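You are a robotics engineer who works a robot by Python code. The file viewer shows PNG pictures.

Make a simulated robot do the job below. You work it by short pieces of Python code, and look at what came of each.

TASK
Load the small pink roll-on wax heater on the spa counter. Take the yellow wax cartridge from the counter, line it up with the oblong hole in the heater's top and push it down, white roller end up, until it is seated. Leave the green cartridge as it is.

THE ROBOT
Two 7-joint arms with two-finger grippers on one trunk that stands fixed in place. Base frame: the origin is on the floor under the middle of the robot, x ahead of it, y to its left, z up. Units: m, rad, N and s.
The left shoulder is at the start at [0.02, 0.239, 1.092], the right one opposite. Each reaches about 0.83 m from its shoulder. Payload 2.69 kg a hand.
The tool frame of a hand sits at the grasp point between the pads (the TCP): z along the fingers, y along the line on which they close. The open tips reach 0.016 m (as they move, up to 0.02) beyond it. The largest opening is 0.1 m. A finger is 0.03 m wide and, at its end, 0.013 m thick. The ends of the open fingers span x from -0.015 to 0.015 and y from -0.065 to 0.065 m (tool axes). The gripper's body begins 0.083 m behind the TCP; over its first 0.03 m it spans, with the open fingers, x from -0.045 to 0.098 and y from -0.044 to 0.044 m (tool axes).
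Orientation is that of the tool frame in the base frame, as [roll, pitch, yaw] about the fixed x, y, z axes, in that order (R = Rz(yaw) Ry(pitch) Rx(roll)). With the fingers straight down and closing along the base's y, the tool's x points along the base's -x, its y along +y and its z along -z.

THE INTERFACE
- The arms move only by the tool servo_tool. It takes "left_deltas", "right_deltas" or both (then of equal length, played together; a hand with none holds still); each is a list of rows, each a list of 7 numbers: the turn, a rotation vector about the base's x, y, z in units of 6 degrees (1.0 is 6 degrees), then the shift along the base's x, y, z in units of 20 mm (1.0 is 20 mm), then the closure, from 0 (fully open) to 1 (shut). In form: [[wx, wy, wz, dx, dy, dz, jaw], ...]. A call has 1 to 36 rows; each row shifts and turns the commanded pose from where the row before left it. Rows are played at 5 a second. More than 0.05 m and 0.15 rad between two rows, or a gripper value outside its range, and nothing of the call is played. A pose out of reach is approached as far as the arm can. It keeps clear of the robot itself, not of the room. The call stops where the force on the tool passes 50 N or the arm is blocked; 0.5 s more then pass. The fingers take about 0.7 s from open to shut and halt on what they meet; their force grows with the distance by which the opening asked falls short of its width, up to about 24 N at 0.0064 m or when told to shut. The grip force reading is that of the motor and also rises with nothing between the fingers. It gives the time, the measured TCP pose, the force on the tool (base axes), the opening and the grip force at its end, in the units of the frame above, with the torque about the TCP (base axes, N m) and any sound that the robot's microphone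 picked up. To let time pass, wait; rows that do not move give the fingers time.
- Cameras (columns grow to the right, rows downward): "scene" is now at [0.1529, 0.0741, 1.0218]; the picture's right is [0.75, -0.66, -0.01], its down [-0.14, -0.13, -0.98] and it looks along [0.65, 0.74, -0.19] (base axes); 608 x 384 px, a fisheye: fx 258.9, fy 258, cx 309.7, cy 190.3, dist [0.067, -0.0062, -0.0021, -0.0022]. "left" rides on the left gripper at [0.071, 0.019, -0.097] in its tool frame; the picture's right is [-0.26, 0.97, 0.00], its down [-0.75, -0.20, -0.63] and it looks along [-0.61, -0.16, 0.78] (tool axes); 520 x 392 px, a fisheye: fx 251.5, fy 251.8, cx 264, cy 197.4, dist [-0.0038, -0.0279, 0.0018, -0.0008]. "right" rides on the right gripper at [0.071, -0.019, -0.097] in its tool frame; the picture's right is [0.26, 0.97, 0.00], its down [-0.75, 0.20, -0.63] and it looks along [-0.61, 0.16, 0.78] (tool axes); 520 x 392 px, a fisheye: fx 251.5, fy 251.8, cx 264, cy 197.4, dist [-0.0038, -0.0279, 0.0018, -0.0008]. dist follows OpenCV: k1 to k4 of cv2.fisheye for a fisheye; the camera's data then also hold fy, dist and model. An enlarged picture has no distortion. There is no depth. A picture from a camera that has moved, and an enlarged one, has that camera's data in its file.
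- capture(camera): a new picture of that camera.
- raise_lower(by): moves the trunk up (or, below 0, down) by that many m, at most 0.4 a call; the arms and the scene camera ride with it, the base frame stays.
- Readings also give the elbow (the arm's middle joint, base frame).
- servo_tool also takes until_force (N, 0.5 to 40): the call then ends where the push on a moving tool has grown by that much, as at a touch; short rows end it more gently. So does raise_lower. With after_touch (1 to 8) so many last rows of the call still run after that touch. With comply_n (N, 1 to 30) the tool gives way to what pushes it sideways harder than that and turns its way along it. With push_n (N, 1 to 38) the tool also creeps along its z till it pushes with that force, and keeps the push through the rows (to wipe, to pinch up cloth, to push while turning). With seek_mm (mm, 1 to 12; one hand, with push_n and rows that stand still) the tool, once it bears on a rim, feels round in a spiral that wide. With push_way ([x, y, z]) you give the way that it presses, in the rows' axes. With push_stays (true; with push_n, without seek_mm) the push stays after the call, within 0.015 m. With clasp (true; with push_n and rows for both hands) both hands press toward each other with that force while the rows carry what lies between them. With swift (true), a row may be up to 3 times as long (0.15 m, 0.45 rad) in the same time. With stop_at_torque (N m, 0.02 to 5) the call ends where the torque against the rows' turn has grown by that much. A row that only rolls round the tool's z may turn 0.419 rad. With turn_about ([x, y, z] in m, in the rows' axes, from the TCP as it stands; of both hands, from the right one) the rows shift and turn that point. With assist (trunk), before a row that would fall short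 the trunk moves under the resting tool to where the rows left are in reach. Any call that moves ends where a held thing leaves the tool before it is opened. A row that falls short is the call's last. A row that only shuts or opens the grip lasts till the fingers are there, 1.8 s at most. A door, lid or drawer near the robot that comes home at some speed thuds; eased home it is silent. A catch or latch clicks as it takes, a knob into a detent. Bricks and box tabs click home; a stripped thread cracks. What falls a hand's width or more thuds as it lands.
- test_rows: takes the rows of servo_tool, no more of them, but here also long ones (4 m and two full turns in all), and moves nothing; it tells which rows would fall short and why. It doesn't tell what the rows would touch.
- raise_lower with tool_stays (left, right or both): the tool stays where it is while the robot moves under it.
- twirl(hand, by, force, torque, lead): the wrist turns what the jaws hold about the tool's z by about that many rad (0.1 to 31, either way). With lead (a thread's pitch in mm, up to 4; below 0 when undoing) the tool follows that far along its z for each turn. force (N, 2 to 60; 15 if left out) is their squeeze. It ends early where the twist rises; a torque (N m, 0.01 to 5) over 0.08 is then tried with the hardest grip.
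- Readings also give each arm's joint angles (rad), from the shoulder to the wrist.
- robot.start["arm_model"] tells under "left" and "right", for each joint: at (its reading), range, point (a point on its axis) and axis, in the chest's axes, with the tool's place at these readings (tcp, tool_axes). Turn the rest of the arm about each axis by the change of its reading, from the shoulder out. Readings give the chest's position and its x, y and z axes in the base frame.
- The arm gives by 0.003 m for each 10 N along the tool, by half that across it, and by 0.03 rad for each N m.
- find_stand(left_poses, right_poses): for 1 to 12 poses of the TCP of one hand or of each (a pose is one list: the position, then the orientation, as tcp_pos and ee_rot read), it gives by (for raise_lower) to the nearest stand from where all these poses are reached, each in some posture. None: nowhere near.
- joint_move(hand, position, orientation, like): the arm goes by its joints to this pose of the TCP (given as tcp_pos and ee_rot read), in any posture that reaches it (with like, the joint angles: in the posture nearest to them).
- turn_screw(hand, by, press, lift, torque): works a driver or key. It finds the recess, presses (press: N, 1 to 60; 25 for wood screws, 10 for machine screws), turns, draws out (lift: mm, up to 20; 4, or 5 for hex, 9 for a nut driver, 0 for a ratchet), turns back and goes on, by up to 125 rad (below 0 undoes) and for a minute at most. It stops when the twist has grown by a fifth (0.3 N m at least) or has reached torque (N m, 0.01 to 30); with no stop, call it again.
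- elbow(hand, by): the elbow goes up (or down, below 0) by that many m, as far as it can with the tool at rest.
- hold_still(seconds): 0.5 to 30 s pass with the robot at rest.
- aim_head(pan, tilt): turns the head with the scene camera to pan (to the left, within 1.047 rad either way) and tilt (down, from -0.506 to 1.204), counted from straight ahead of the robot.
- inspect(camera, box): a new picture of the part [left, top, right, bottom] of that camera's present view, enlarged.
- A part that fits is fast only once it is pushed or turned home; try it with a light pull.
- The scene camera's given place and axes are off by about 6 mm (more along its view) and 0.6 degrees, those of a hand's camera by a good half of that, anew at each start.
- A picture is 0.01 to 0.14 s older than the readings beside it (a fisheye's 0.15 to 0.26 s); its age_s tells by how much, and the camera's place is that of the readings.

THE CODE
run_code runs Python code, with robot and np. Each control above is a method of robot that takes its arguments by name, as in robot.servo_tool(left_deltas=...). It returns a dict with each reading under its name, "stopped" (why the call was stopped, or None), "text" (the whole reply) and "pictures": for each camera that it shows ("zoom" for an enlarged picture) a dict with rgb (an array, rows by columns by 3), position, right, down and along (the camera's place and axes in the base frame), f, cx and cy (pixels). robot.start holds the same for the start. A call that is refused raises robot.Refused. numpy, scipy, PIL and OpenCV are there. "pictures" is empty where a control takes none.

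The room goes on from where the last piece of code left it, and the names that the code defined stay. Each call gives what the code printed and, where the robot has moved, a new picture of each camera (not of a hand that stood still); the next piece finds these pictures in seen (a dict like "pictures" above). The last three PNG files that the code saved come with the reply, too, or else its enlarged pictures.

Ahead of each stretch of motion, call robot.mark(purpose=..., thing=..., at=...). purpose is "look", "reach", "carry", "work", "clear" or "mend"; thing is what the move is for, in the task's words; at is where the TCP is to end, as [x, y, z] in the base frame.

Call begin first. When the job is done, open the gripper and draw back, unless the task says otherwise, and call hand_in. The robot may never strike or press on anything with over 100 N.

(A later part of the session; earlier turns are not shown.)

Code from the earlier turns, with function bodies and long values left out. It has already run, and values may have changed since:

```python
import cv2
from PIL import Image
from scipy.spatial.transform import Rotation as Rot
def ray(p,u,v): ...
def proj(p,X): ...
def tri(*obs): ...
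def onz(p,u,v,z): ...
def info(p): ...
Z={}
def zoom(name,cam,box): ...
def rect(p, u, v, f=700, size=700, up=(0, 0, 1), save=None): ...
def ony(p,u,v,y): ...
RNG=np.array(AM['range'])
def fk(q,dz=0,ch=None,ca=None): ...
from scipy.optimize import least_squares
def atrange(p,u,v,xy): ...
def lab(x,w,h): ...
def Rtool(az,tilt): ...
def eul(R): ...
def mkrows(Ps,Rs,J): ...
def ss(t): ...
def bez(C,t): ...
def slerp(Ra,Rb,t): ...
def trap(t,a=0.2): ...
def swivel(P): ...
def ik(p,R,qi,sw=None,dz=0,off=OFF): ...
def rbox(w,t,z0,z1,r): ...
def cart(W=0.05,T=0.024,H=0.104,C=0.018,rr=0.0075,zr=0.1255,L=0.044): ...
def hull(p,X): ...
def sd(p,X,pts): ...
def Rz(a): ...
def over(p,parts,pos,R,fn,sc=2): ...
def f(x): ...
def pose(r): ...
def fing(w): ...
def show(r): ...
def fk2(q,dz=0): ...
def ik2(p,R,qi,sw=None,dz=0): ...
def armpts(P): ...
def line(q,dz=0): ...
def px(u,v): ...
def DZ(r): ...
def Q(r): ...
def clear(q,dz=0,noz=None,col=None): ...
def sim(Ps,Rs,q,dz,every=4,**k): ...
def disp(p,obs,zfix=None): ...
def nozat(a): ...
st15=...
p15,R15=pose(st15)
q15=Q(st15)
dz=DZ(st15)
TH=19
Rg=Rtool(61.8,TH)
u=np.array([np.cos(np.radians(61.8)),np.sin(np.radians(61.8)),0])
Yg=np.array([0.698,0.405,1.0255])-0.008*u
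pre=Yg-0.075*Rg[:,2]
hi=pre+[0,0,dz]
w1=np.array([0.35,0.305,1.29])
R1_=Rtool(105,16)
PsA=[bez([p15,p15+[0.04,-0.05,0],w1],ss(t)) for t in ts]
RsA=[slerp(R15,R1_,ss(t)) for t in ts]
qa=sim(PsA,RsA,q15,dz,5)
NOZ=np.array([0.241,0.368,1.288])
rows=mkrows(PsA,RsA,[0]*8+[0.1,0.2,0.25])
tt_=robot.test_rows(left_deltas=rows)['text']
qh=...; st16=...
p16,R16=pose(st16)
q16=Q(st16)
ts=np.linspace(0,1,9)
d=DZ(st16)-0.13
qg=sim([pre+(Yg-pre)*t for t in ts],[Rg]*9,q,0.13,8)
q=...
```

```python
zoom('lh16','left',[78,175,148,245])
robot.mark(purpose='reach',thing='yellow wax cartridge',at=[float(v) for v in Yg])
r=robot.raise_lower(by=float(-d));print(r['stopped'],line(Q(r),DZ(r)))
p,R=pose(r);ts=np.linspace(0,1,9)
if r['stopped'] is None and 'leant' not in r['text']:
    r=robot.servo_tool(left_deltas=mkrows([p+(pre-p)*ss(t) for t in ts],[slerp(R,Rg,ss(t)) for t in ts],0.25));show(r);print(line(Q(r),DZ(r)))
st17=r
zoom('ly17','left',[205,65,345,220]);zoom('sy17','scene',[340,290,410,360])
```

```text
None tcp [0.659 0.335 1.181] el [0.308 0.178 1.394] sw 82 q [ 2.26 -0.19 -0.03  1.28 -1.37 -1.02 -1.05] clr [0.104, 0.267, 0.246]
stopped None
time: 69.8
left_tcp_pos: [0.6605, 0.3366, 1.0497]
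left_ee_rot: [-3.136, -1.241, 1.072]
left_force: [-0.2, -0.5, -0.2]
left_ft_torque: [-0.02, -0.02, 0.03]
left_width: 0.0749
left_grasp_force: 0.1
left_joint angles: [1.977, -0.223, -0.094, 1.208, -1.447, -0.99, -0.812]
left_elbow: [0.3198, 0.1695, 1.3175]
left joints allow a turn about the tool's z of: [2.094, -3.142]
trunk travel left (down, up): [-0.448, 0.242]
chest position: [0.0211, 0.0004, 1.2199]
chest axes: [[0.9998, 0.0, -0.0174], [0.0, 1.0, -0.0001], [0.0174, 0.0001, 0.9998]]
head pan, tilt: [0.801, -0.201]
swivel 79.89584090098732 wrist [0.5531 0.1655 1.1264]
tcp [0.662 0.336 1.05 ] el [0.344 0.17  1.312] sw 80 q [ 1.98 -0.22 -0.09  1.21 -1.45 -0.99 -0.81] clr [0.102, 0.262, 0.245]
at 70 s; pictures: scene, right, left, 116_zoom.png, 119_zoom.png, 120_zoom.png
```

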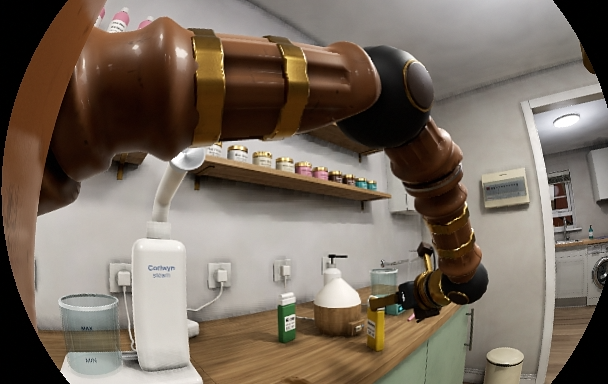

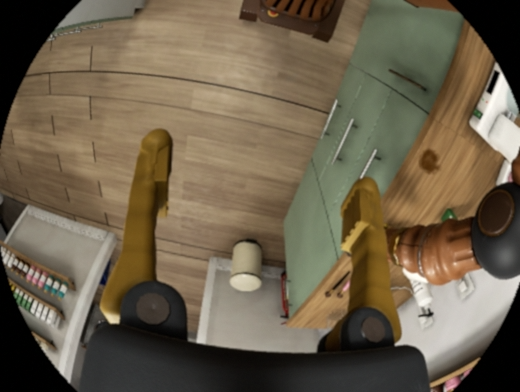

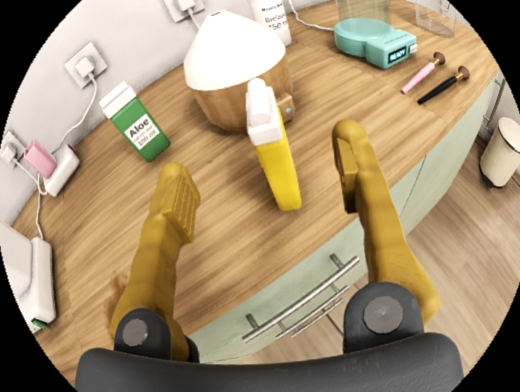

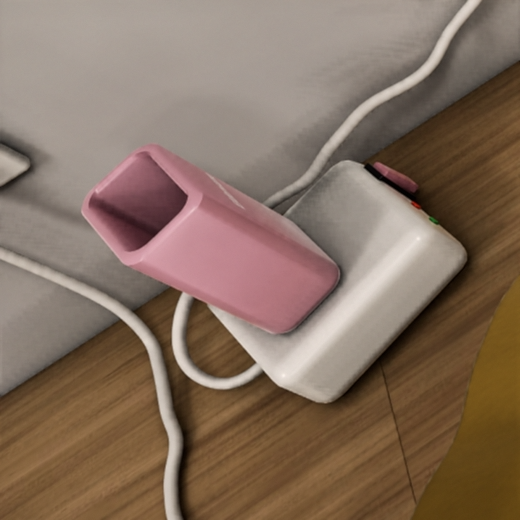

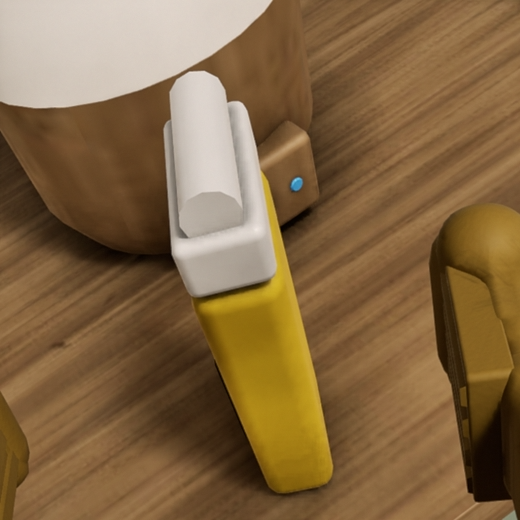

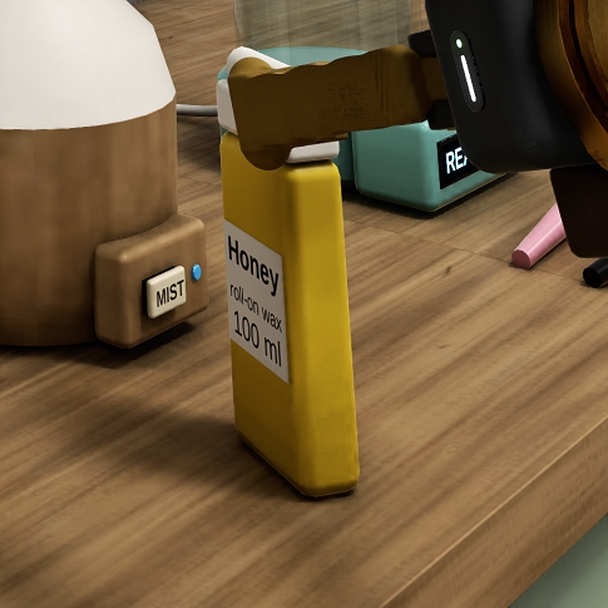

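```python
bodyp=[(206,340),(236,416),(261,475),(300,491),(332,465),(313,372),(291,275),(272,200)]
capp=[(164,135),(168,200),(172,255),(276,265),(264,190),(249,120)]
rolp=[(170,100),(175,165),(179,215),(242,212),(234,150),(225,95),(197,71)]
def f(x):
    pos=np.array([x[0],x[1],x[2]]);R=Rz(x[3]);B=cart(T=0.023)
    return np.r_[sd(Z['ly17'],B[0]@R.T+pos,bodyp),sd(Z['ly17'],B[1]@R.T+pos,capp),sd(Z['ly17'],B[2]@R.T+pos,rolp),(x[2]-0.9159)*5000]
s=least_squares(f,[0.70,0.408,0.915,62],x_scale=[.001,.001,.001,1]);print(s.x,s.fun.round(1))
az=s.x[3]-0.2;u=np.array([np.cos(np.radians(az)),np.sin(np.radians(az)),0])
Yg2=np.array([s.x[0]+0.0003,s.x[1]-0.0041,1.0255])-0.009*u;print(Yg,Yg2,az)
if np.linalg.norm(Yg2-Yg)<0.005:
    p,R=pose(st17);Rg=Rtool(az,TH);ts=np.linspace(0,1,8)
    r=robot.servo_tool(left_deltas=mkrows([p+(Yg2-p)*ss(t) for t in ts],[slerp(R,Rg,ss(t)) for t in ts],[0.25]*6+[0.35,0.5])+[[0,0,0,0,0,0,0.66],[0,0,0,0,0,0,0.76],[0,0,0,0,0,0,1.0]])
    show(r);st18=r;print(line(Q(r),DZ(r)))
    zoom('ly18','left',[185,95,355,285]);zoom('sy18','scene',[340,290,410,360])
```

```text
[ 0.7003  0.4071  0.9156 61.3582] [ 0.5  2.1  1.7 -0.4  2.1  0.6  2.1  1.3 -1.7 -2.1 -2.5 -2.  -1.5 -2.5
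 -1.3 -2.4 -3.1 -2.9 -2.2 -3.4  0.7 -1.3]
[0.6942 0.3979 1.0255] [0.6962 0.3951 1.0255] 61.15817810368773
stopped None
time: 73.4
left_tcp_pos: [0.6965, 0.3936, 1.0256]
left_ee_rot: [-3.14, -1.234, 1.07]
left_force: [-0.2, 1.1, 1.1]
left_mean force: [-0.04, 0.28, 0.5]
left_ft_torque: [0.03, 0.01, 0.02]
left_width: 0.024
left_grasp_force: 22.5
left_joint angles: [1.822, -0.101, -0.148, 0.962, -1.459, -0.918, -0.923]
left_elbow: [0.3357, 0.2116, 1.2728]
left joints allow a turn about the tool's z of: [1.92, -4.014]
trunk travel left (down, up): [-0.448, 0.242]
chest position: [0.0209, 0.0003, 1.2199]
chest axes: [[0.9999, 0.0, -0.0172], [0.0, 1.0, 0.0], [0.0172, 0.0, 0.9999]]
head pan, tilt: [0.801, -0.201]
swivel 80.16457791271196 wrist [0.5871 0.2246 1.1032]
tcp [0.696 0.394 1.025] el [0.36  0.21  1.266] sw 80 q [ 1.82 -0.1  -0.15  0.96 -1.46 -0.92 -0.92] clr [0.082, 0.244, 0.245]
at 73 s; pictures: scene, left, 123_zoom.png, 124_zoom.png
```

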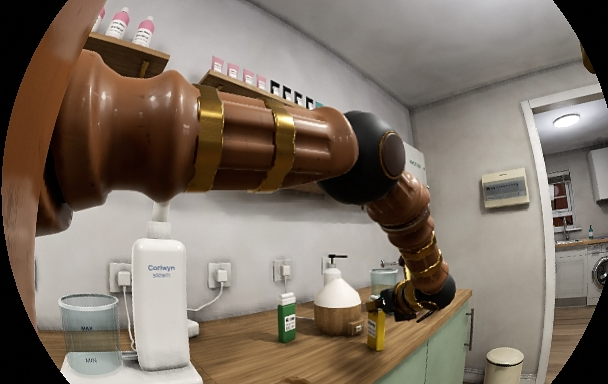

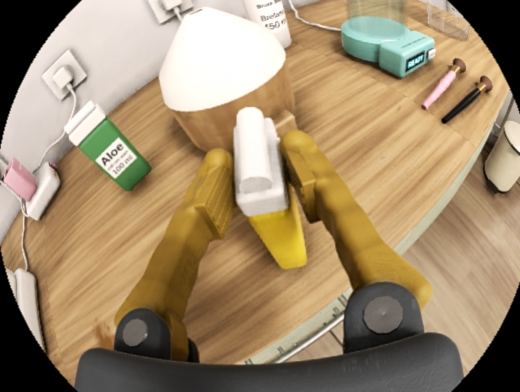

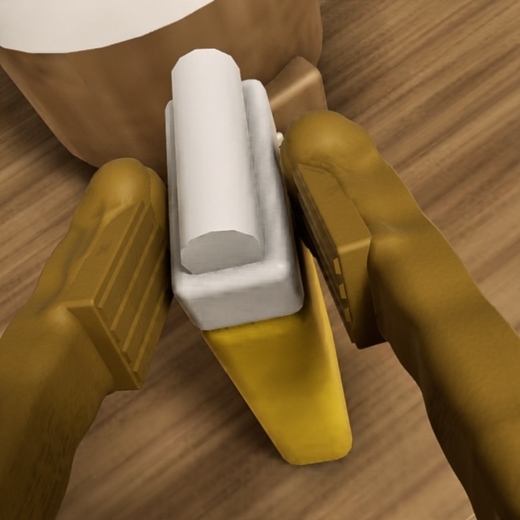

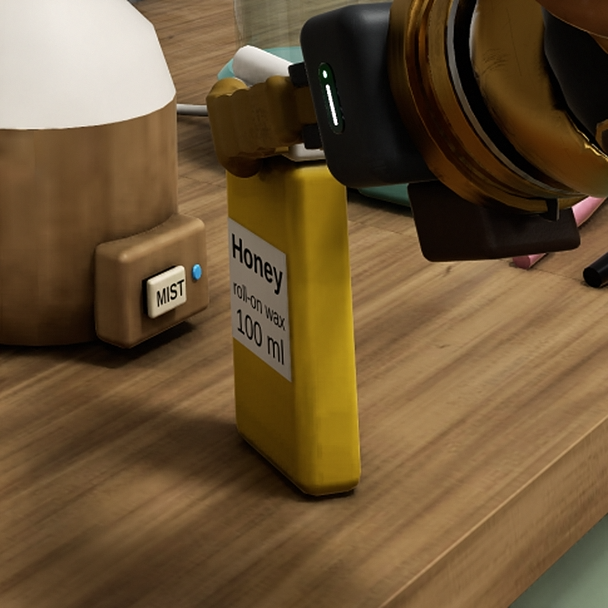

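```python
p18,R18=pose(st18);dz=DZ(st18)
m=np.array([0.413,0.675,1.305]);Rm_=Rz(104-61.2)@R18
ts=np.linspace(0,1,25)
Ps=[bez([p18,p18+[0,0,0.16],[0.60,0.42,1.32],m],ss(t)) for t in ts];Rs=[slerp(R18,Rm_,ss((t-0.2)/0.8)) for t in ts]
def minclear(Ps,Rs,q,dz):
    o=[];mg=[]
    for p,R in zip(Ps,Rs):
        q=ik2(p,R,q,None,dz);o.append(clear(q,dz));mg.append(np.minimum(q-RNG[:,0],RNG[:,1]-q))
    return np.min(o,0),np.min(mg,0),q
c,mg,q=minclear(Ps,Rs,Q(st18),dz);print(c,mg,line(q,dz))
rows=mkrows(Ps,Rs,1.0);tt_=robot.test_rows(left_deltas=rows)['text'];print(tt_)
if 'every row' in tt_ and c.min()>0.055 and mg.min()>0.15:
    robot.mark(purpose='carry',thing='yellow wax cartridge',at=[0.333,0.788,1.165])
    r=robot.servo_tool(left_deltas=rows);show(r);st19=r;print(line(Q(r),DZ(r)))
    zoom('ly19','left',[185,95,355,285])
```

```text
[0.069 0.16  0.245] [0.3478 0.2987 2.0783 0.9268 1.4017 0.8237 1.765 ] tcp [0.413 0.675 1.305] el [0.221 0.337 1.47 ] sw 88 q [ 2.62  0.27 -0.49  1.41 -1.33 -1.15 -1.24] clr [0.069, 0.16, 0.245]
every row is in reach
stopped None
time: 78.7
left_tcp_pos: [0.4143, 0.6769, 1.304]
left_ee_rot: [3.131, -1.235, 1.824]
left_force: [-0.6, -0.7, -1.5]
left_ft_torque: [-0.02, 0.01, -0.02]
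left_width: 0.024
left_grasp_force: 22.6
left_joint angles: [2.62, 0.278, -0.475, 1.407, -1.351, -1.157, -1.225]
left_elbow: [0.1965, 0.3412, 1.4761]
left joints allow a turn about the tool's z of: [1.745, -5.411]
trunk travel left (down, up): [-0.448, 0.242]
chest position: [0.0211, 0.0004, 1.2206]
chest axes: [[0.9998, 0.0, -0.0173], [0.0, 1.0, -0.0002], [0.0173, 0.0002, 0.9998]]
head pan, tilt: [0.801, -0.201]
swivel 89.03741370870995 wrist [0.4396 0.4889 1.3788]
tcp [0.414 0.676 1.304] el [0.221 0.34  1.47 ] sw 89 q [ 2.62  0.28 -0.48  1.41 -1.35 -1.16 -1.23] clr [0.069, 0.16, 0.246]
at 79 s; pictures: scene, left, 128_zoom.png
```

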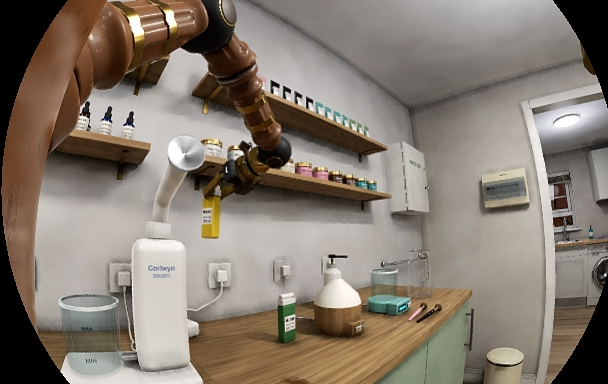

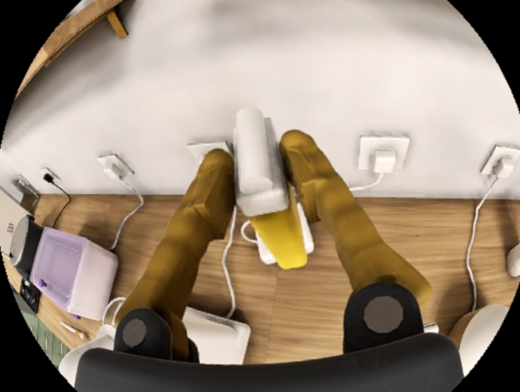

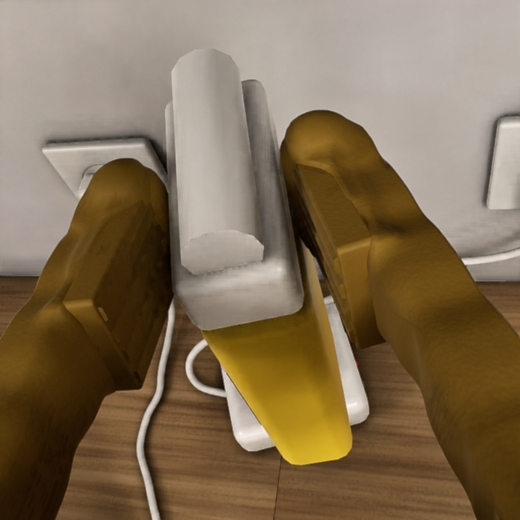

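```python
zoom('sy19','scene',[180,180,245,245])
p19,R19=pose(st19);q19=Q(st19);dz=DZ(st19)
def jp(qa,qb,dz,n=5):
    for t in np.linspace(0,1,n)[1:]:
        q=qa+(qb-qa)*t;P,R=fk2(q,dz);print('  ',line(q,dz),'bottom',(P[7]+R@R18.T@[0.005,0.009,-0.113]).round(3))
tg=np.array([0.41,0.68,1.29]);Rtg=Rz(106-61.2)@R18
qa=ik2(tg,Rtg,q19,40,dz);qb=ik2(tg-[0,0,.02],Rtg,qa,-10,dz)
print('one');jp(q19,qb,dz);print('two');jp(q19,qa,dz);jp(qa,qb,dz)
```

```text
one
   tcp [0.337 0.69  1.232] el [0.276 0.316 1.43 ] sw 64 q [ 2.38  0.18 -0.82  1.41 -0.81 -1.07 -1.52] clr [0.044, 0.082, 0.216] bottom [0.314 0.675 1.122]
   tcp [0.301 0.692 1.215] el [0.319 0.29  1.378] sw 39 q [ 2.14  0.08 -1.16  1.42 -0.27 -0.99 -1.81] clr [0.034, 0.058, 0.187] bottom [0.281 0.669 1.106]
   tcp [0.324 0.695 1.233] el [0.349 0.26  1.318] sw 14 q [ 1.9  -0.02 -1.5   1.42  0.27 -0.9  -2.11] clr [0.046, 0.078, 0.21] bottom [0.314 0.683 1.12 ]
   tcp [0.41 0.68 1.27] el [0.363 0.226 1.252] sw -10 q [ 1.66 -0.13 -1.84  1.42  0.81 -0.82 -2.4 ] clr [0.074, 0.136, 0.245] bottom [0.407 0.69  1.157]
two
   tcp [0.4   0.681 1.282] el [0.247 0.317 1.458] sw 76 q [ 2.52  0.19 -0.63  1.4  -1.13 -1.05 -1.32] clr [0.064, 0.14, 0.246] bottom [0.391 0.685 1.168]
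   tcp [0.393 0.684 1.273] el [0.27  0.293 1.443] sw 64 q [ 2.42  0.1  -0.79  1.4  -0.9  -0.95 -1.42] clr [0.062, 0.132, 0.246] bottom [0.382 0.685 1.16 ]
   tcp [0.395 0.684 1.276] el [0.291 0.268 1.424] sw 52 q [ 2.32  0.02 -0.95  1.4  -0.68 -0.84 -1.52] clr [0.064, 0.135, 0.246] bottom [0.387 0.688 1.163]
   tcp [0.41 0.68 1.29] el [0.309 0.243 1.402] sw 40 q [ 2.23 -0.07 -1.11  1.4  -0.45 -0.74 -1.62] clr [0.07, 0.149, 0.246] bottom [0.407 0.69  1.177]
   tcp [0.383 0.687 1.274] el [0.329 0.24  1.368] sw 28 q [ 2.08 -0.08 -1.29  1.4  -0.13 -0.76 -1.81] clr [0.063, 0.127, 0.246] bottom [0.377 0.693 1.161]
   tcp [0.373 0.689 1.267] el [0.345 0.236 1.331] sw 16 q [ 1.94 -0.1  -1.48  1.41  0.18 -0.78 -2.01] clr [0.062, 0.118, 0.246] bottom [0.367 0.694 1.154]
   tcp [0.382 0.687 1.267] el [0.357 0.232 1.292] sw 3 q [ 1.8  -0.11 -1.66  1.42  0.5  -0.8  -2.21] clr [0.066, 0.122, 0.246] bottom [0.378 0.693 1.154]
   tcp [0.41 0.68 1.27] el [0.363 0.226 1.252] sw -10 q [ 1.66 -0.13 -1.84  1.42  0.81 -0.82 -2.4 ] clr [0.074, 0.136, 0.245] bottom [0.407 0.69  1.157]
at 79 s; pictures: 130_zoom.png
```

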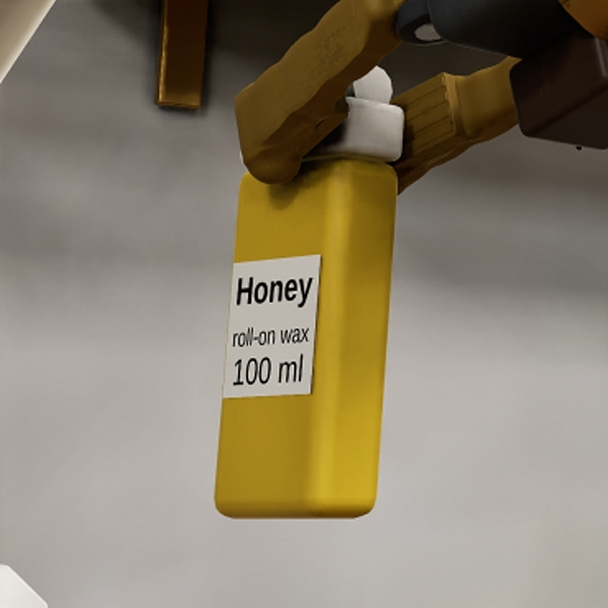

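```python
def jm(p,R,q): return robot.joint_move(hand='left',position=[float(v) for v in p],orientation=[float(v) for v in eul(R)],like=[float(v) for v in q])
r=jm(tg,Rtg,qa);print('like',qa);show(r);st20=r;print(line(Q(r),DZ(r)))
```

```text
like [ 2.2254 -0.0686 -1.1092  1.397  -0.4499 -0.7392 -1.619 ]
stopped None
time: 80.5
left_tcp_pos: [0.4105, 0.6794, 1.2894]
left_ee_rot: [3.137, -1.234, 1.859]
left_force: [-0.3, -0.1, -1.2]
left_ft_torque: [-0.03, -0.01, -0.01]
left_width: 0.024
left_grasp_force: 23.2
left_joint angles: [2.238, -0.065, -1.093, 1.398, -0.476, -0.745, -1.6]
left_elbow: [0.2806, 0.244, 1.412]
trunk travel left (down, up): [-0.448, 0.242]
chest position: [0.0211, 0.0004, 1.2202]
chest axes: [[0.9998, 0.0, -0.0174], [0.0, 1.0, -0.0002], [0.0174, 0.0002, 0.9998]]
head pan, tilt: [0.801, -0.201]
swivel 41.709070989561255 wrist [0.4428 0.4945 1.3657]
tcp [0.41  0.679 1.29 ] el [0.307 0.244 1.405] sw 41 q [ 2.24 -0.06 -1.09  1.4  -0.48 -0.74 -1.6 ] clr [0.07, 0.15, 0.246]
at 81 s; pictures: scene, left
```

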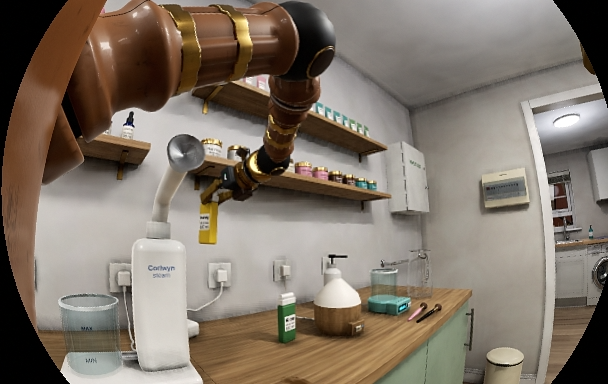

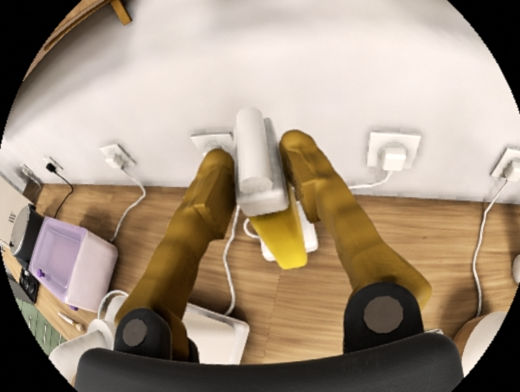

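```python
O={'lh14':[(172,216),(283,189),(250,96),(144,122)],'lh16':[(127,266),(203,201),(155,145),(83,206)],'lh5':[(129,258),(205,200),(170,137),(100,193)]}
C=[]
for i in range(4):
    X,e=tri(*[(Z[k],*O[k][i]) for k in O]);C.append(X);print(X,np.round(e,4))
C=np.array(C);v=(C[2]+C[3]-C[0]-C[1])/2;w=(C[1]+C[2]-C[0]-C[3])/2
print(C.mean(0),np.degrees(np.arctan2(v[1],v[0])),np.linalg.norm(v),np.degrees(np.arctan2(w[1],w[0])),np.linalg.norm(w))
H=C.mean(0);haz=np.degrees(np.arctan2(v[1],v[0]))
uh=np.array([np.cos(np.radians(haz)),np.sin(np.radians(haz)),0]);rh=np.array([uh[1],-uh[0],0])
hov=H-0.013*uh+[0,0,0.113+0.015];Rhov=Rz(haz-61.2)@R18
view=hov+0.045*rh+0.008*uh+[0,0,0.005]
print(hov,view)
tg2=np.array([0.41,0.69,1.295]);dz=DZ(st20)
for sw in (-5,-15):
  for dzf in (0.01,0.04):
    print('--',sw,dzf)
    qb=ik2(tg2,Rhov,Q(st20),sw,dz);print(line(qb,dz))
    a=tg2-[0,0,dz-dzf];q=qb;ts=np.linspace(0,1,7)
    for b in (view,hov,hov-[0,0,0.095]):
        c,mg,q=minclear([a+(b-a)*t for t in ts],[Rhov]*7,q,dzf);print(c,mg.min().round(2),line(q,dzf));a=b
```

```text
[0.3267 0.7568 1.0438] [0.0014 0.0021 0.0017]
[0.3637 0.7698 1.043 ] [0.0024 0.0032 0.0021]
[0.3434 0.8277 1.0434] [0.0023 0.0045 0.0029]
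[0.3053 0.8157 1.0429] [0.002  0.0037 0.0028]
[0.3348 0.7925 1.0433] 109.64323447264731 0.062012591661970824 18.431505995213836 0.03954691746696719
[0.3392 0.7803 1.1713] [0.3788 0.8029 1.1763]
-- -5 0.01
tcp [0.41  0.69  1.295] el [0.359 0.245 1.282] sw -5 q [ 1.76 -0.07 -1.79  1.29  0.62 -0.89 -2.27] clr [0.059, 0.157, 0.245]
[0.06  0.057 0.15 ] 0.34 tcp [0.379 0.803 1.176] el [0.333 0.353 1.172] sw -2 q [ 1.81  0.27 -1.78  0.97  0.63 -0.85 -2.26] clr [0.06, 0.057, 0.15]
[0.06  0.053 0.15 ] 0.54 tcp [0.339 0.78  1.171] el [0.344 0.311 1.18 ] sw 2 q [ 1.83  0.14 -1.73  1.29  0.66 -0.69 -2.39] clr [0.072, 0.053, 0.178]
[0.072 0.05  0.151] 0.51 tcp [0.339 0.78  1.076] el [0.355 0.304 1.125] sw 0 q [ 1.66  0.11 -1.63  1.38  0.72 -0.57 -2.3 ] clr [0.11, 0.053, 0.151]
-- -5 0.04
tcp [0.41  0.69  1.295] el [0.359 0.245 1.282] sw -5 q [ 1.76 -0.07 -1.79  1.29  0.62 -0.89 -2.27] clr [0.059, 0.157, 0.245]
[0.05  0.063 0.16 ] 0.34 tcp [0.379 0.803 1.176] el [0.339 0.347 1.185] sw -3 q [ 1.75  0.25 -1.75  1.03  0.65 -0.8  -2.24] clr [0.05, 0.063, 0.16]
[0.05  0.057 0.16 ] 0.53 tcp [0.339 0.78  1.171] el [0.349 0.308 1.194] sw 2 q [ 1.78  0.13 -1.69  1.33  0.68 -0.64 -2.36] clr [0.062, 0.057, 0.178]
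[0.062 0.052 0.151] 0.51 tcp [0.339 0.78  1.076] el [0.357 0.303 1.136] sw -1 q [ 1.6   0.11 -1.6   1.4   0.74 -0.54 -2.26] clr [0.1, 0.053, 0.151]
-- -15 0.01
tcp [0.41  0.69  1.295] el [0.362 0.253 1.255] sw -15 q [ 1.66 -0.04 -1.94  1.29  0.82 -0.96 -2.37] clr [0.058, 0.157, 0.243]
[0.075 0.055 0.143] 0.36 tcp [0.379 0.803 1.176] el [0.335 0.358 1.151] sw -12 q [ 1.73  0.29 -1.91  0.97  0.84 -0.91 -2.34] clr [0.075, 0.055, 0.143]
[0.075 0.051 0.143] 0.5 tcp [0.339 0.78  1.171] el [0.348 0.318 1.153] sw -8 q [ 1.73  0.16 -1.85  1.29  0.88 -0.76 -2.51] clr [0.079, 0.051, 0.172]
[0.079 0.05  0.151] 0.5 tcp [0.339 0.78  1.076] el [0.355 0.307 1.096] sw -9 q [ 1.56  0.12 -1.74  1.38  0.95 -0.65 -2.42] clr [0.113, 0.053, 0.151]
-- -15 0.04
tcp [0.41  0.69  1.295] el [0.362 0.253 1.255] sw -15 q [ 1.66 -0.04 -1.94  1.29  0.82 -0.96 -2.37] clr [0.058, 0.157, 0.243]
[0.064 0.06  0.152] 0.36 tcp [0.379 0.803 1.176] el [0.341 0.353 1.163] sw -13 q [ 1.67  0.27 -1.88  1.03  0.86 -0.87 -2.33] clr [0.064, 0.06, 0.152]
[0.064 0.054 0.152] 0.51 tcp [0.339 0.78  1.171] el [0.352 0.313 1.165] sw -8 q [ 1.68  0.15 -1.82  1.33  0.91 -0.72 -2.49] clr [0.078, 0.054, 0.178]
[0.078 0.052 0.151] 0.51 tcp [0.339 0.78  1.076] el [0.355 0.306 1.107] sw -10 q [ 1.5   0.12 -1.71  1.4   0.97 -0.63 -2.39] clr [0.112, 0.053, 0.151]
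at 81 s; pictures: none, as the robot has not moved
```

```python
tg2=np.array([0.413,0.685,1.292])
qb=ik2(tg2,Rhov,Q(st20),-15,dz);jp(Q(st20),qb,dz)
r=jm(tg2,Rhov,qb);print('like',qb,r['stopped'],'leant' in r['text']);print(line(Q(r),DZ(r)))
cl=min(min(clear(Q(r),h)) for h in np.linspace(DZ(r),0.02,6));print(cl)
if r['stopped'] is None and 'leant' not in r['text'] and np.abs(Q(r)-qb).max()<0.2 and cl>0.05:
    r=robot.raise_lower(by=float(0.02-DZ(r)))
show(r);st21=r;print(line(Q(r),DZ(r)))
zoom('ly21','left',[185,95,355,285])
```

```text
tcp [0.377 0.692 1.284] el [0.328 0.247 1.37 ] sw 28 q [ 2.09 -0.06 -1.3   1.37 -0.15 -0.8  -1.79] clr [0.059, 0.132, 0.246] bottom [0.371 0.699 1.171]
   tcp [0.365 0.696 1.285] el [0.344 0.249 1.333] sw 14 q [ 1.95 -0.06 -1.51  1.35  0.17 -0.85 -1.98] clr [0.054, 0.129, 0.246] bottom [0.361 0.703 1.172]
   tcp [0.378 0.694 1.289] el [0.356 0.249 1.294] sw -0 q [ 1.8  -0.06 -1.72  1.32  0.49 -0.91 -2.17] clr [0.054, 0.138, 0.245] bottom [0.374 0.702 1.176]
   tcp [0.413 0.685 1.292] el [0.363 0.249 1.253] sw -15 q [ 1.66 -0.05 -1.93  1.3   0.81 -0.96 -2.36] clr [0.061, 0.157, 0.243] bottom [0.41  0.695 1.179]
like [ 1.6579 -0.053  -1.9315  1.2955  0.8092 -0.9624 -2.3609] None False
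tcp [0.413 0.684 1.291] el [0.359 0.24  1.279] sw -5 q [ 1.75 -0.08 -1.78  1.3   0.61 -0.89 -2.26] clr [0.062, 0.156, 0.245]
0.062
stopped None
time: 84.5
left_tcp_pos: [0.4133, 0.6844, 1.1831]
left_ee_rot: [-3.13, -1.236, 1.906]
left_force: [-0.1, 0.3, -1.3]
left_ft_torque: [-0.02, -0.02, -0.02]
left_width: 0.024
left_grasp_force: 22.6
left_joint angles: [1.751, -0.08, -1.787, 1.288, 0.613, -0.899, -2.257]
left_elbow: [0.3366, 0.2418, 1.1769]
trunk travel left (down, up): [-0.338, 0.352]
chest position: [0.0196, 0.0007, 1.1106]
chest axes: [[0.9999, 0.0, -0.0173], [0.0, 1.0, -0.0001], [0.0173, 0.0001, 0.9999]]
head pan, tilt: [0.801, -0.201]
swivel -4.7962110690645625 wrist [0.458  0.5038 1.2576]
tcp [0.413 0.684 1.182] el [0.357 0.241 1.169] sw -5 q [ 1.75 -0.08 -1.79  1.29  0.61 -0.9  -2.26] clr [0.113, 0.105, 0.215]
at 84 s; pictures: scene, right, left, 135_zoom.png
```

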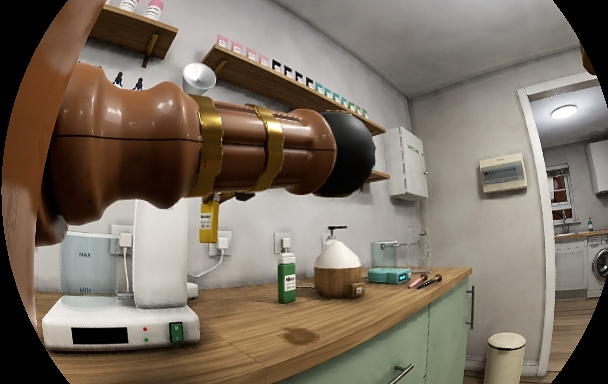

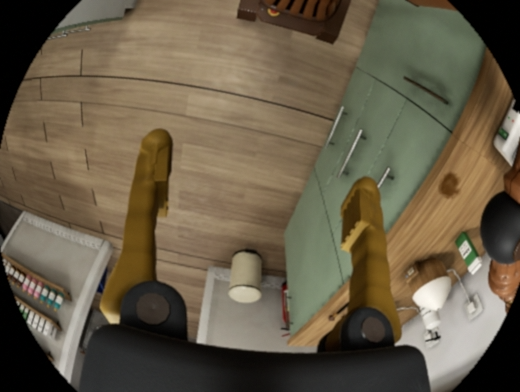

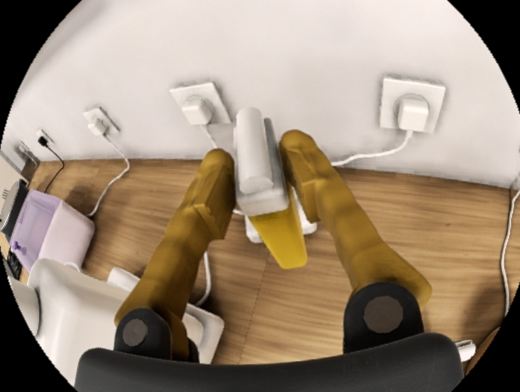

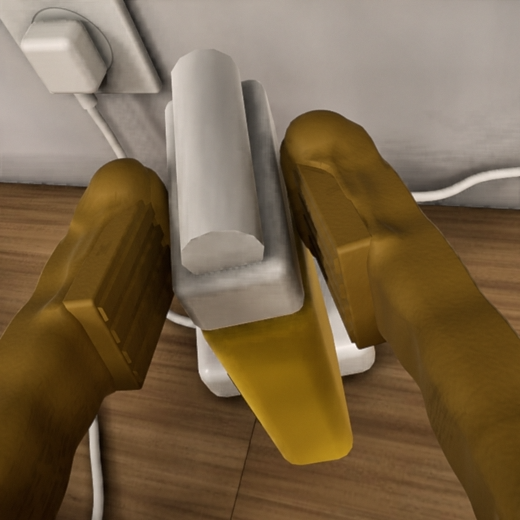

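```python
from scipy.ndimage import map_coordinates,gaussian_filter
def refine(p,pt,n,w=3.0):
    im=gaussian_filter(p['rgb'].astype(float),(0.8,0.8,0));t=np.arange(-w,w+.01,0.1);n=np.array(n)/np.linalg.norm(n);tg_=np.array([-n[1],n[0]])
    v=np.mean([np.stack([map_coordinates(im[...,c],[pt[1]+t*n[1]+k*tg_[1],pt[0]+t*n[0]+k*tg_[0]],order=3) for c in range(3)],1) for k in(-2,0,2)],0)
    g=np.linalg.norm(np.gradient(v,axis=0),axis=1);return np.array(pt)+n*t[g.argmax()]
PTS={'ly':[[(205,338),(235,414),(260,473),(300,490),(332,465),(314,372),(292,275),(272,195)],[(160,125),(166,200),(172,255),(278,265),(250,115),(235,291)],[(167,95),(226,90),(196,61)]],
'ly17':[[(206,340),(245,440),(261,475),(300,491),(332,465),(313,372),(291,275),(272,200)],[(164,135),(168,200),(172,255),(276,265),(249,120),(235,289)],[(170,100),(225,95),(197,71)]],
'ly21':[[(212,348),(250,402),(275,445),(316,463),(352,435),(342,385),(328,310),(322,280)],[(166,120),(168,160),(185,312),(303,300),(268,105),(277,155),(250,322)],[(172,85),(239,72),(204,50)]]}
p21,R21=pose(st21)
def model(x): return [rbox(x[0],x[1],0,0.104,x[2]),rbox(x[0],x[1],0.104,0.122,0.003),cart(rr=x[3],zr=x[4],L=x[5])[2]]
def poses(x): return {'ly':(x[6:9],Rz(x[9])),'ly17':(x[10:13],Rz(x[13])),'ly21':(x[14:17],Rz(x[17])@Rot.from_euler('xy',x[18:20],degrees=True).as_matrix())}
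def f(x):
    B=model(x);o=[]
    for k,(pos,R) in poses(x).items():
        for b,pts in zip(B,PTS[k]): o+=list(sd(Z[k],b@R.T+pos,pts))
    return np.r_[o,(x[8]-x[12])*500,(x[2]-0.005)*500]
x=np.array([0.05,0.024,0.005,0.0075,0.1255,0.044,0.7152,0.4244,0.9159,63.6,0.7003,0.4071,0.9156,61.4,*(p21+0.013*uh-[0,0,0.11]),109.6,0,0])
xs=np.array([.001]*9+[1]+[.001]*3+[1]+[.001]*3+[1]*3)
x=least_squares(f,x,x_scale=xs).x
B=model(x)
for k,(pos,R) in poses(x).items():
    for j in range(3):
        _,E=hull(Z[k],B[j]@R.T+pos)
        PTS[k][j]=[refine(Z[k],pt,E[(E[:,:2]@np.array(pt)+E[:,2]).argmax(),:2]) for pt in PTS[k][j]]
s=least_squares(f,x,x_scale=xs,loss='soft_l1',f_scale=0.5);x=s.x;XC=x.copy();print(x[:6],x[6:14],x[14:]);print(s.fun.round(1))
pos,Rc=poses(x)['ly21'];cpos=R21.T@(pos-p21);cR=R21.T@Rc;print('axis now',Rc[:,2],'axis at grasp',(R18@cR)[:,2],'bottom rel',pos-p21)
over(Z['ly21'],model(x),pos,Rc,'a.png')
def lean(p,a,b):
    n=np.array([b[1]-a[1],a[0]-b[0]],float);a=refine(p,a,n);b=refine(p,b,n)
    m=np.cross(ray(p,*a)[1],ray(p,*b)[1]);return m/np.linalg.norm(m)
for a,b in (((239,200),(217,480)),((395,210),(377,490))):
    m=lean(Z['sy19'],a,b);print('held: off vertical',np.degrees(m[2]).round(2),'off fitted axis',np.degrees(m@(R19@cR)[:,2]).round(2))
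print('ref pink',np.degrees(lean(Z['h1'],(328,125),(315,295))[2]),'column',np.degrees(lean(Z['h1'],(304,10),(274,370))[2]),'green',np.degrees(lean(Z['gs'],(224,210),(221,500))[2]))
```

```text
[0.0521 0.0227 0.0023 0.0069 0.1268 0.0406] [ 0.716   0.426   0.9163 63.6306  0.7018  0.4102  0.9144 61.4152] [  0.4065   0.6972   1.0719 110.1505   0.204   -0.0234]
[ 0.4  0.2 -0.1 -0.   2.8  1.9  1.7  1.7  0.6 -0.4 -0.3 -0.4 -1.8 -0.1
  1.2  0.  -0.2 -0.9  0.2 -0.1  0.1  2.9  1.7  1.6  1.8  0.4 -0.2  0.3
 -0.8 -1.8 -0.4  0.7 -0.  -0.8 -1.6  0.1  0.9 -0.2  0.4  0.1 -0.9  5.8
 -0.2 -0.7  0.2 -0.3 -0.6 -0.6  1.1 -0.5 -0.4  1.9  0.9 -1.4]
axis now [0.0035 0.0008 1.    ] axis at grasp [0.001  0.0013 1.    ] bottom rel [-0.0068  0.0128 -0.1112]
held: off vertical 0.69 off fitted axis 0.88
held: off vertical 0.63 off fitted axis 0.82
ref pink -0.2685623387735454 column 0.06137204193608455 green 0.04584218559923996
at 84 s; pictures: a.png
```

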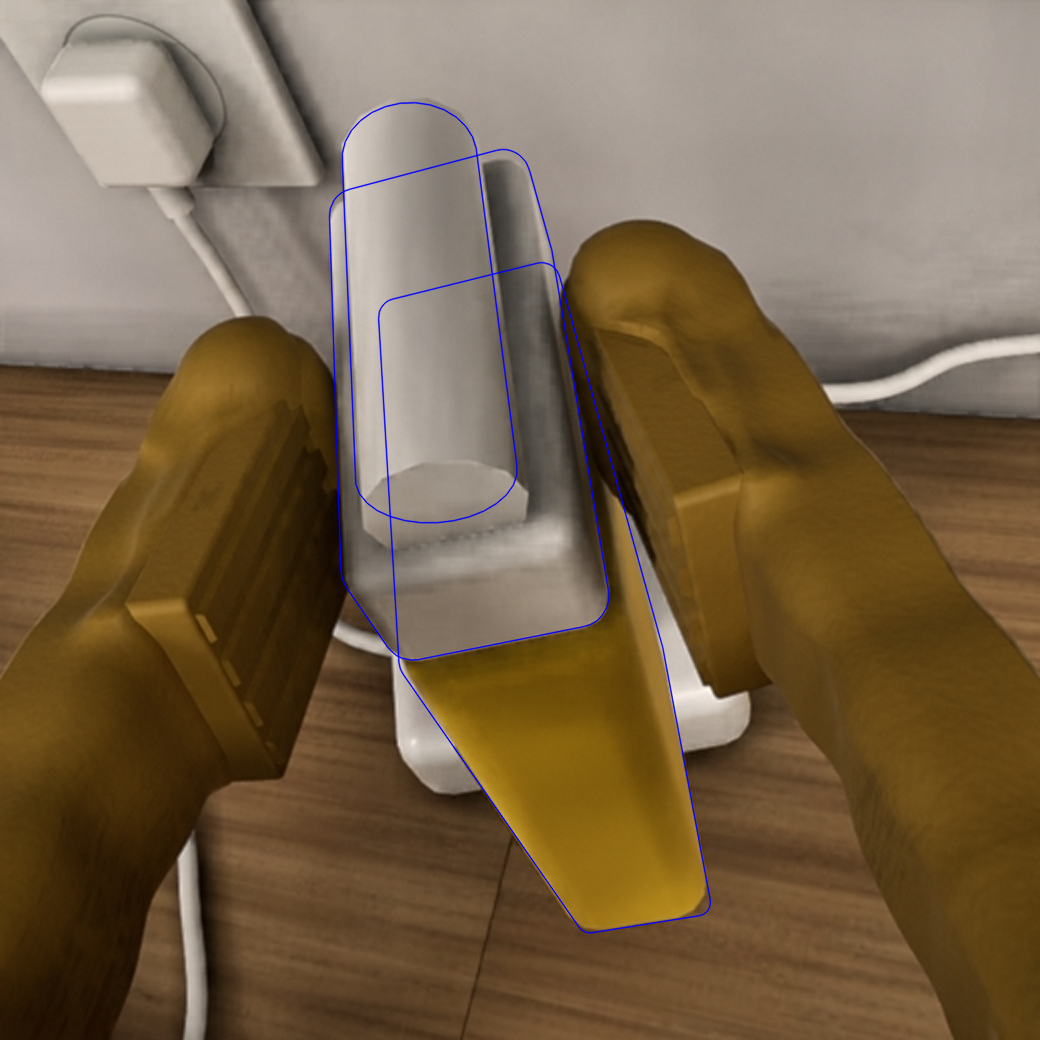

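```python
PTS['ly21'][0]=PTS['ly21'][0][:7]+[np.array([348.5,456.5]),np.array([287.,461.])]
PTS['ly21'][1]=PTS['ly21'][1]+[np.array([250,79.5])];PTS['ly'][1]=PTS['ly'][1]+[np.array([234,89.5])];PTS['ly17'][1]=PTS['ly17'][1]+[np.array([235,101.])]
def model(x): return [rbox(x[0],x[1],0,0.104,x[2]),rbox(x[20],x[21],0.104,0.122,0.003),cart(rr=x[3],zr=x[4],L=x[5])[2]]
f0=f
def f1(x): return np.r_[f0(x),(x[0]-x[20]-x[1]+x[21])*2000,(x[4]-0.1255)*500]
s=least_squares(f1,np.r_[XC,0.05,0.0225],x_scale=np.r_[xs,.001,.001],loss='soft_l1',f_scale=0.7);x=s.x;XC2=x.copy();print(x[:6],x[6:14],x[14:]);print(s.fun.round(1))
pos,Rc=poses(x)['ly21'];cpos=R21.T@(pos-p21);cR=R21.T@Rc;print('axis now',Rc[:,2],'at 19',(R19@cR)[:,2],'bottom rel',pos-p21)
over(Z['ly21'],model(x),pos,Rc,'a.png')
```

```text
[0.0505 0.0239 0.0062 0.0069 0.1262 0.0429] [ 0.7147  0.4228  0.9184 63.9552  0.7004  0.4071  0.9163 61.6748] [  0.4071   0.6946   1.0742 110.1933   0.6236  -0.1811   0.049    0.0221]
[ 0.1 -0.1 -0.4 -0.1  0.5  0.4  0.3  0.1  0.2 -0.2  0.7 -0.2 -0.2 -0.1
 -0.1  0.6  0.3 -0.  -1.2 -0.1 -0.4  0.1  0.7  0.6  0.3  0.3  0.2  0.2
  1.2 -0.5 -0.3 -0.4 -0.2  0.3  0.2 -0.4 -0.9 -0.   0.2 -1.1  0.1 -0.1
 -0.4  2.1  0.2 -0.3 -0.7  0.5 -0.3  0.2 -0.4  0.4  0.2 -0.3 -1.7  0.3
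  1.1  0.6 -0.6  0.3]
axis now [0.0113 0.0008 0.9999] at 19 [ 0.004  -0.0012  1.    ] bottom rel [-0.0062  0.0102 -0.1089]
at 84 s; pictures: a.png
```

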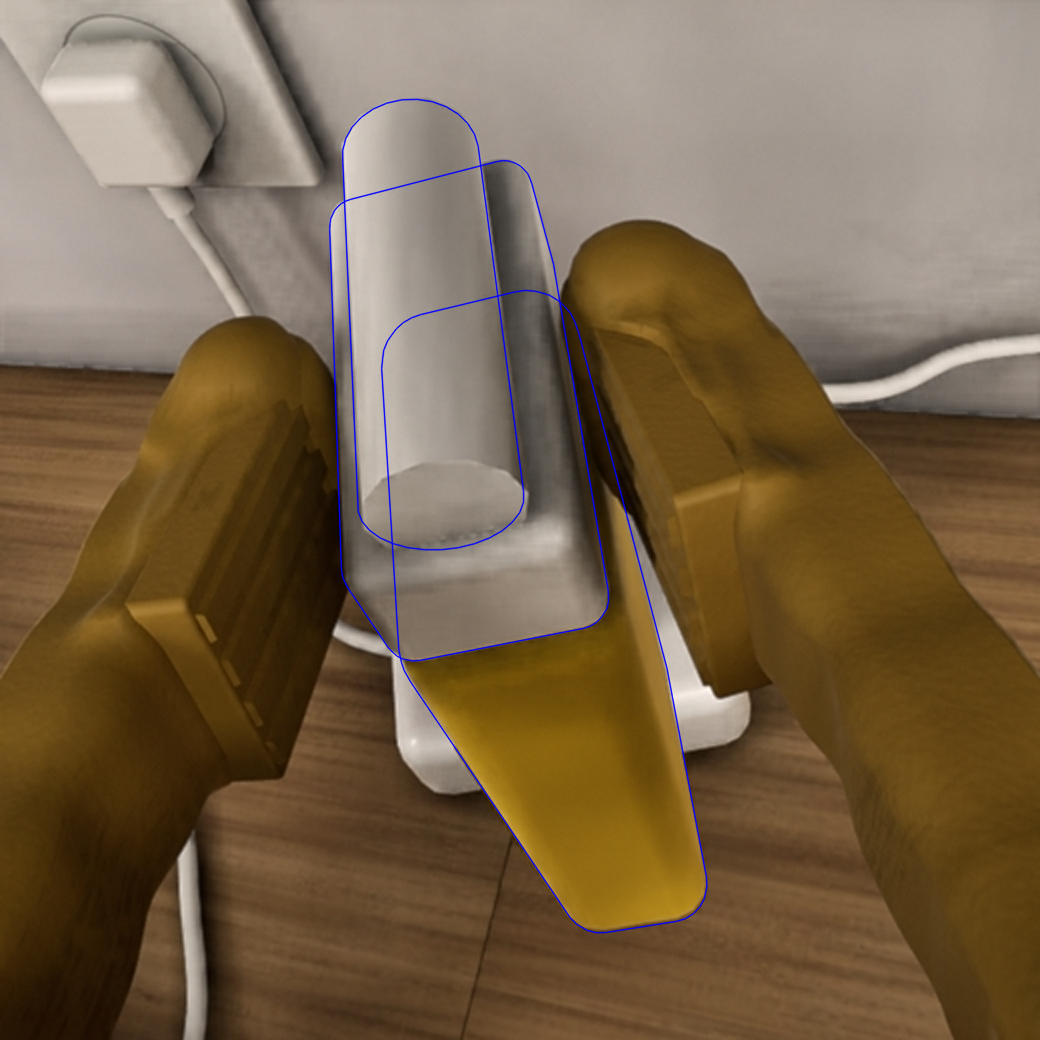

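```python
Rup=Rz(-0.6)@Rot.from_rotvec([0.001,-0.014,0]).as_matrix()@R21
rel=Rup@cpos;print(rel)
hov=np.array([H[0]-rel[0],H[1]-rel[1],1.170]);view=hov+0.041*rh+0.005*uh
ts=np.linspace(0,1,10);Ps=[p21+(view-p21)*ss(t) for t in ts];Rs=[slerp(R21,Rup,ss(t)) for t in ts]
c,mg,q=minclear(Ps,Rs,Q(st21),DZ(st21));print(c,mg,line(q,DZ(st21)))
rows=mkrows(Ps,Rs,1.0);tt_=robot.test_rows(left_deltas=rows)['text'];print(tt_)
if 'every row' in tt_ and c.min()>0.045 and mg.min()>0.2:
    robot.mark(purpose='carry',thing='yellow wax cartridge',at=[float(v) for v in hov-[0,0,0.01]])
    r=robot.servo_tool(left_deltas=rows);show(r);st22=r;print(line(Q(r),DZ(r)))
    zoom('lv22','left',[205,195,325,310]);zoom('sv22','scene',[165,200,235,280])
```

```text
[-0.0045  0.0104 -0.109 ]
[0.061 0.059 0.158] [1.1852 0.3223 0.777  1.016  2.2132 1.1065 0.7279] tcp [0.376 0.801 1.17 ] el [0.338 0.344 1.175] sw -1 q [ 1.78  0.24 -1.75  1.05  0.65 -0.79 -2.27] clr [0.061, 0.059, 0.158]
every row is in reach
stopped None
time: 86.9
left_tcp_pos: [0.3765, 0.8018, 1.1685]
left_ee_rot: [3.101, -1.226, 1.945]
left_force: [-0.6, -1.0, -0.7]
left_ft_torque: [-0.04, -0.01, 0.01]
left_width: 0.024
left_grasp_force: 23.2
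left_joint angles: [1.792, 0.241, -1.735, 1.052, 0.634, -0.785, -2.262]
left_elbow: [0.3168, 0.3455, 1.1821]
left joints allow a turn about the tool's z of: [1.396, -5.411]
trunk travel left (down, up): [-0.338, 0.352]
chest position: [0.0197, 0.0008, 1.1104]
chest axes: [[0.9998, 0.0, -0.0174], [0.0, 1.0, -0.0002], [0.0174, 0.0002, 0.9998]]
head pan, tilt: [0.801, -0.201]
swivel 0.5060729163731985 wrist [0.4179 0.6198 1.2457]
tcp [0.376 0.801 1.17 ] el [0.338 0.344 1.177] sw -0 q [ 1.79  0.24 -1.74  1.05  0.63 -0.78 -2.26] clr [0.059, 0.059, 0.159]
at 87 s; pictures: scene, left, 139_zoom.png, 140_zoom.png
```

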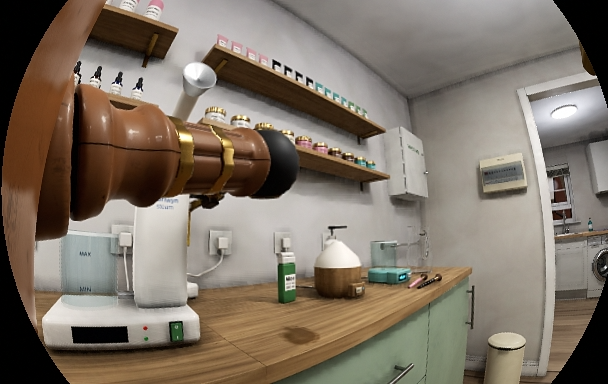

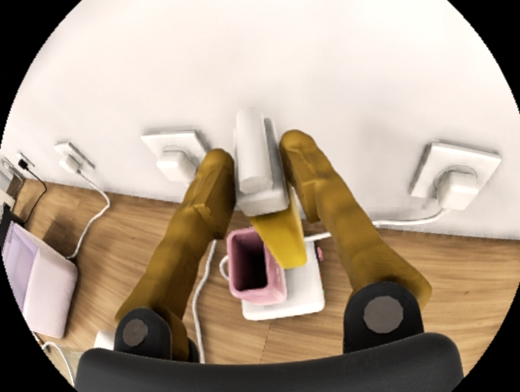

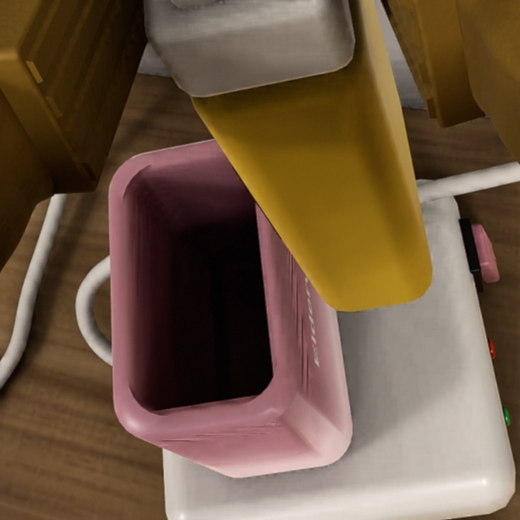

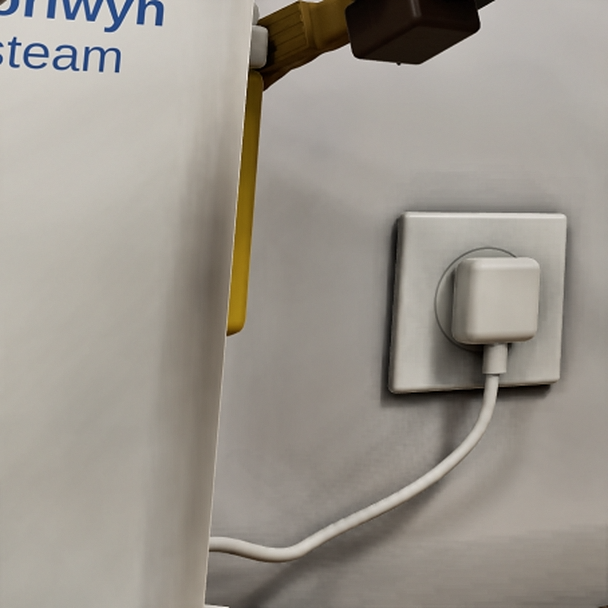

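```python
p22,R22=pose(st22);V=Z['lv22']
def topview(p,z,fn,half=0.05,n=1000):
    g=(np.arange(n)-n/2)*2*half/n;a,b=np.meshgrid(g,-g)
    X=np.array([H[0],H[1],z])+a.ravel()[:,None]*rh+b.ravel()[:,None]*uh
    m=proj(p,X).astype(np.float32);im=cv2.remap(p['rgb'],m[:,0].reshape(n,n),m[:,1].reshape(n,n),cv2.INTER_CUBIC)
    im=(255*(im/255.)**0.7).astype(np.uint8)
    cv2.line(im,(n//2,0),(n//2,n),(0,255,0),1);cv2.line(im,(0,n//2),(n,n//2),(0,255,0),1)
    Image.fromarray(im).save(fn)
topview(V,1.043,'a.png')
def hl(X): return np.round([(X-H)@rh*1000,(X-H)@uh*1000],1)
for nm,pts,n in (('outer left',[(109,205),(111,300),(114,395)],(1,0)),('outer far',[(150,152),(205,142)],(0,1)),('inner right',[(258,220),(265,290),(272,360)],(1,0)),('inner near',[(170,408),(245,396)],(0,1))):
    print(nm,[hl(onz(V,*refine(V,pt,n),1.042)) for pt in pts])
print('corner tri',tri((V,117,168),(Z['lh16'],83,206),(Z['lh5'],100,193),(Z['lh14'],144,122)))
b=p22+R22@cpos;print('cart bottom',b,hl(b),'axis',(R22@cR)[:,2],'yaw',np.degrees(np.arctan2((R22@cR)[1,0],(R22@cR)[0,0])))
print('scene: foot',ony(Z['sv22'],235,335,0.795),'sleeve top',ony(Z['m5'],322,112,0.77),'lean',np.degrees(lean(Z['sv22'],(262,95),(244,320))[2]))
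```

```text
outer left [array([-26.4,  25.2]), array([-26.2,   0.5]), array([-26. , -21.7])]
outer far [array([-14.6,  38.2]), array([ 0.4, 38.3])]
inner right [array([11.9, 14.3]), array([12. , -3.2]), array([ 12.1, -19.3])]
inner near [array([-12.3, -26.4]), array([  5.3, -26.3])]
corner tri (array([0.3035, 0.8174, 1.0422]), [0.0025540289337246495, 0.004492192254168519, 0.0024651824538508013, 0.0014995754816527654])
cart bottom [0.3726 0.8117 1.0594] [42.1  5.4] axis [-0.0084  0.0041  1.    ] yaw 109.60691633604337
scene: foot [0.3861 0.795  1.0521] sleeve top [0.3581 0.77   1.0356] lean -0.11257062853787426
at 87 s; pictures: a.png
```

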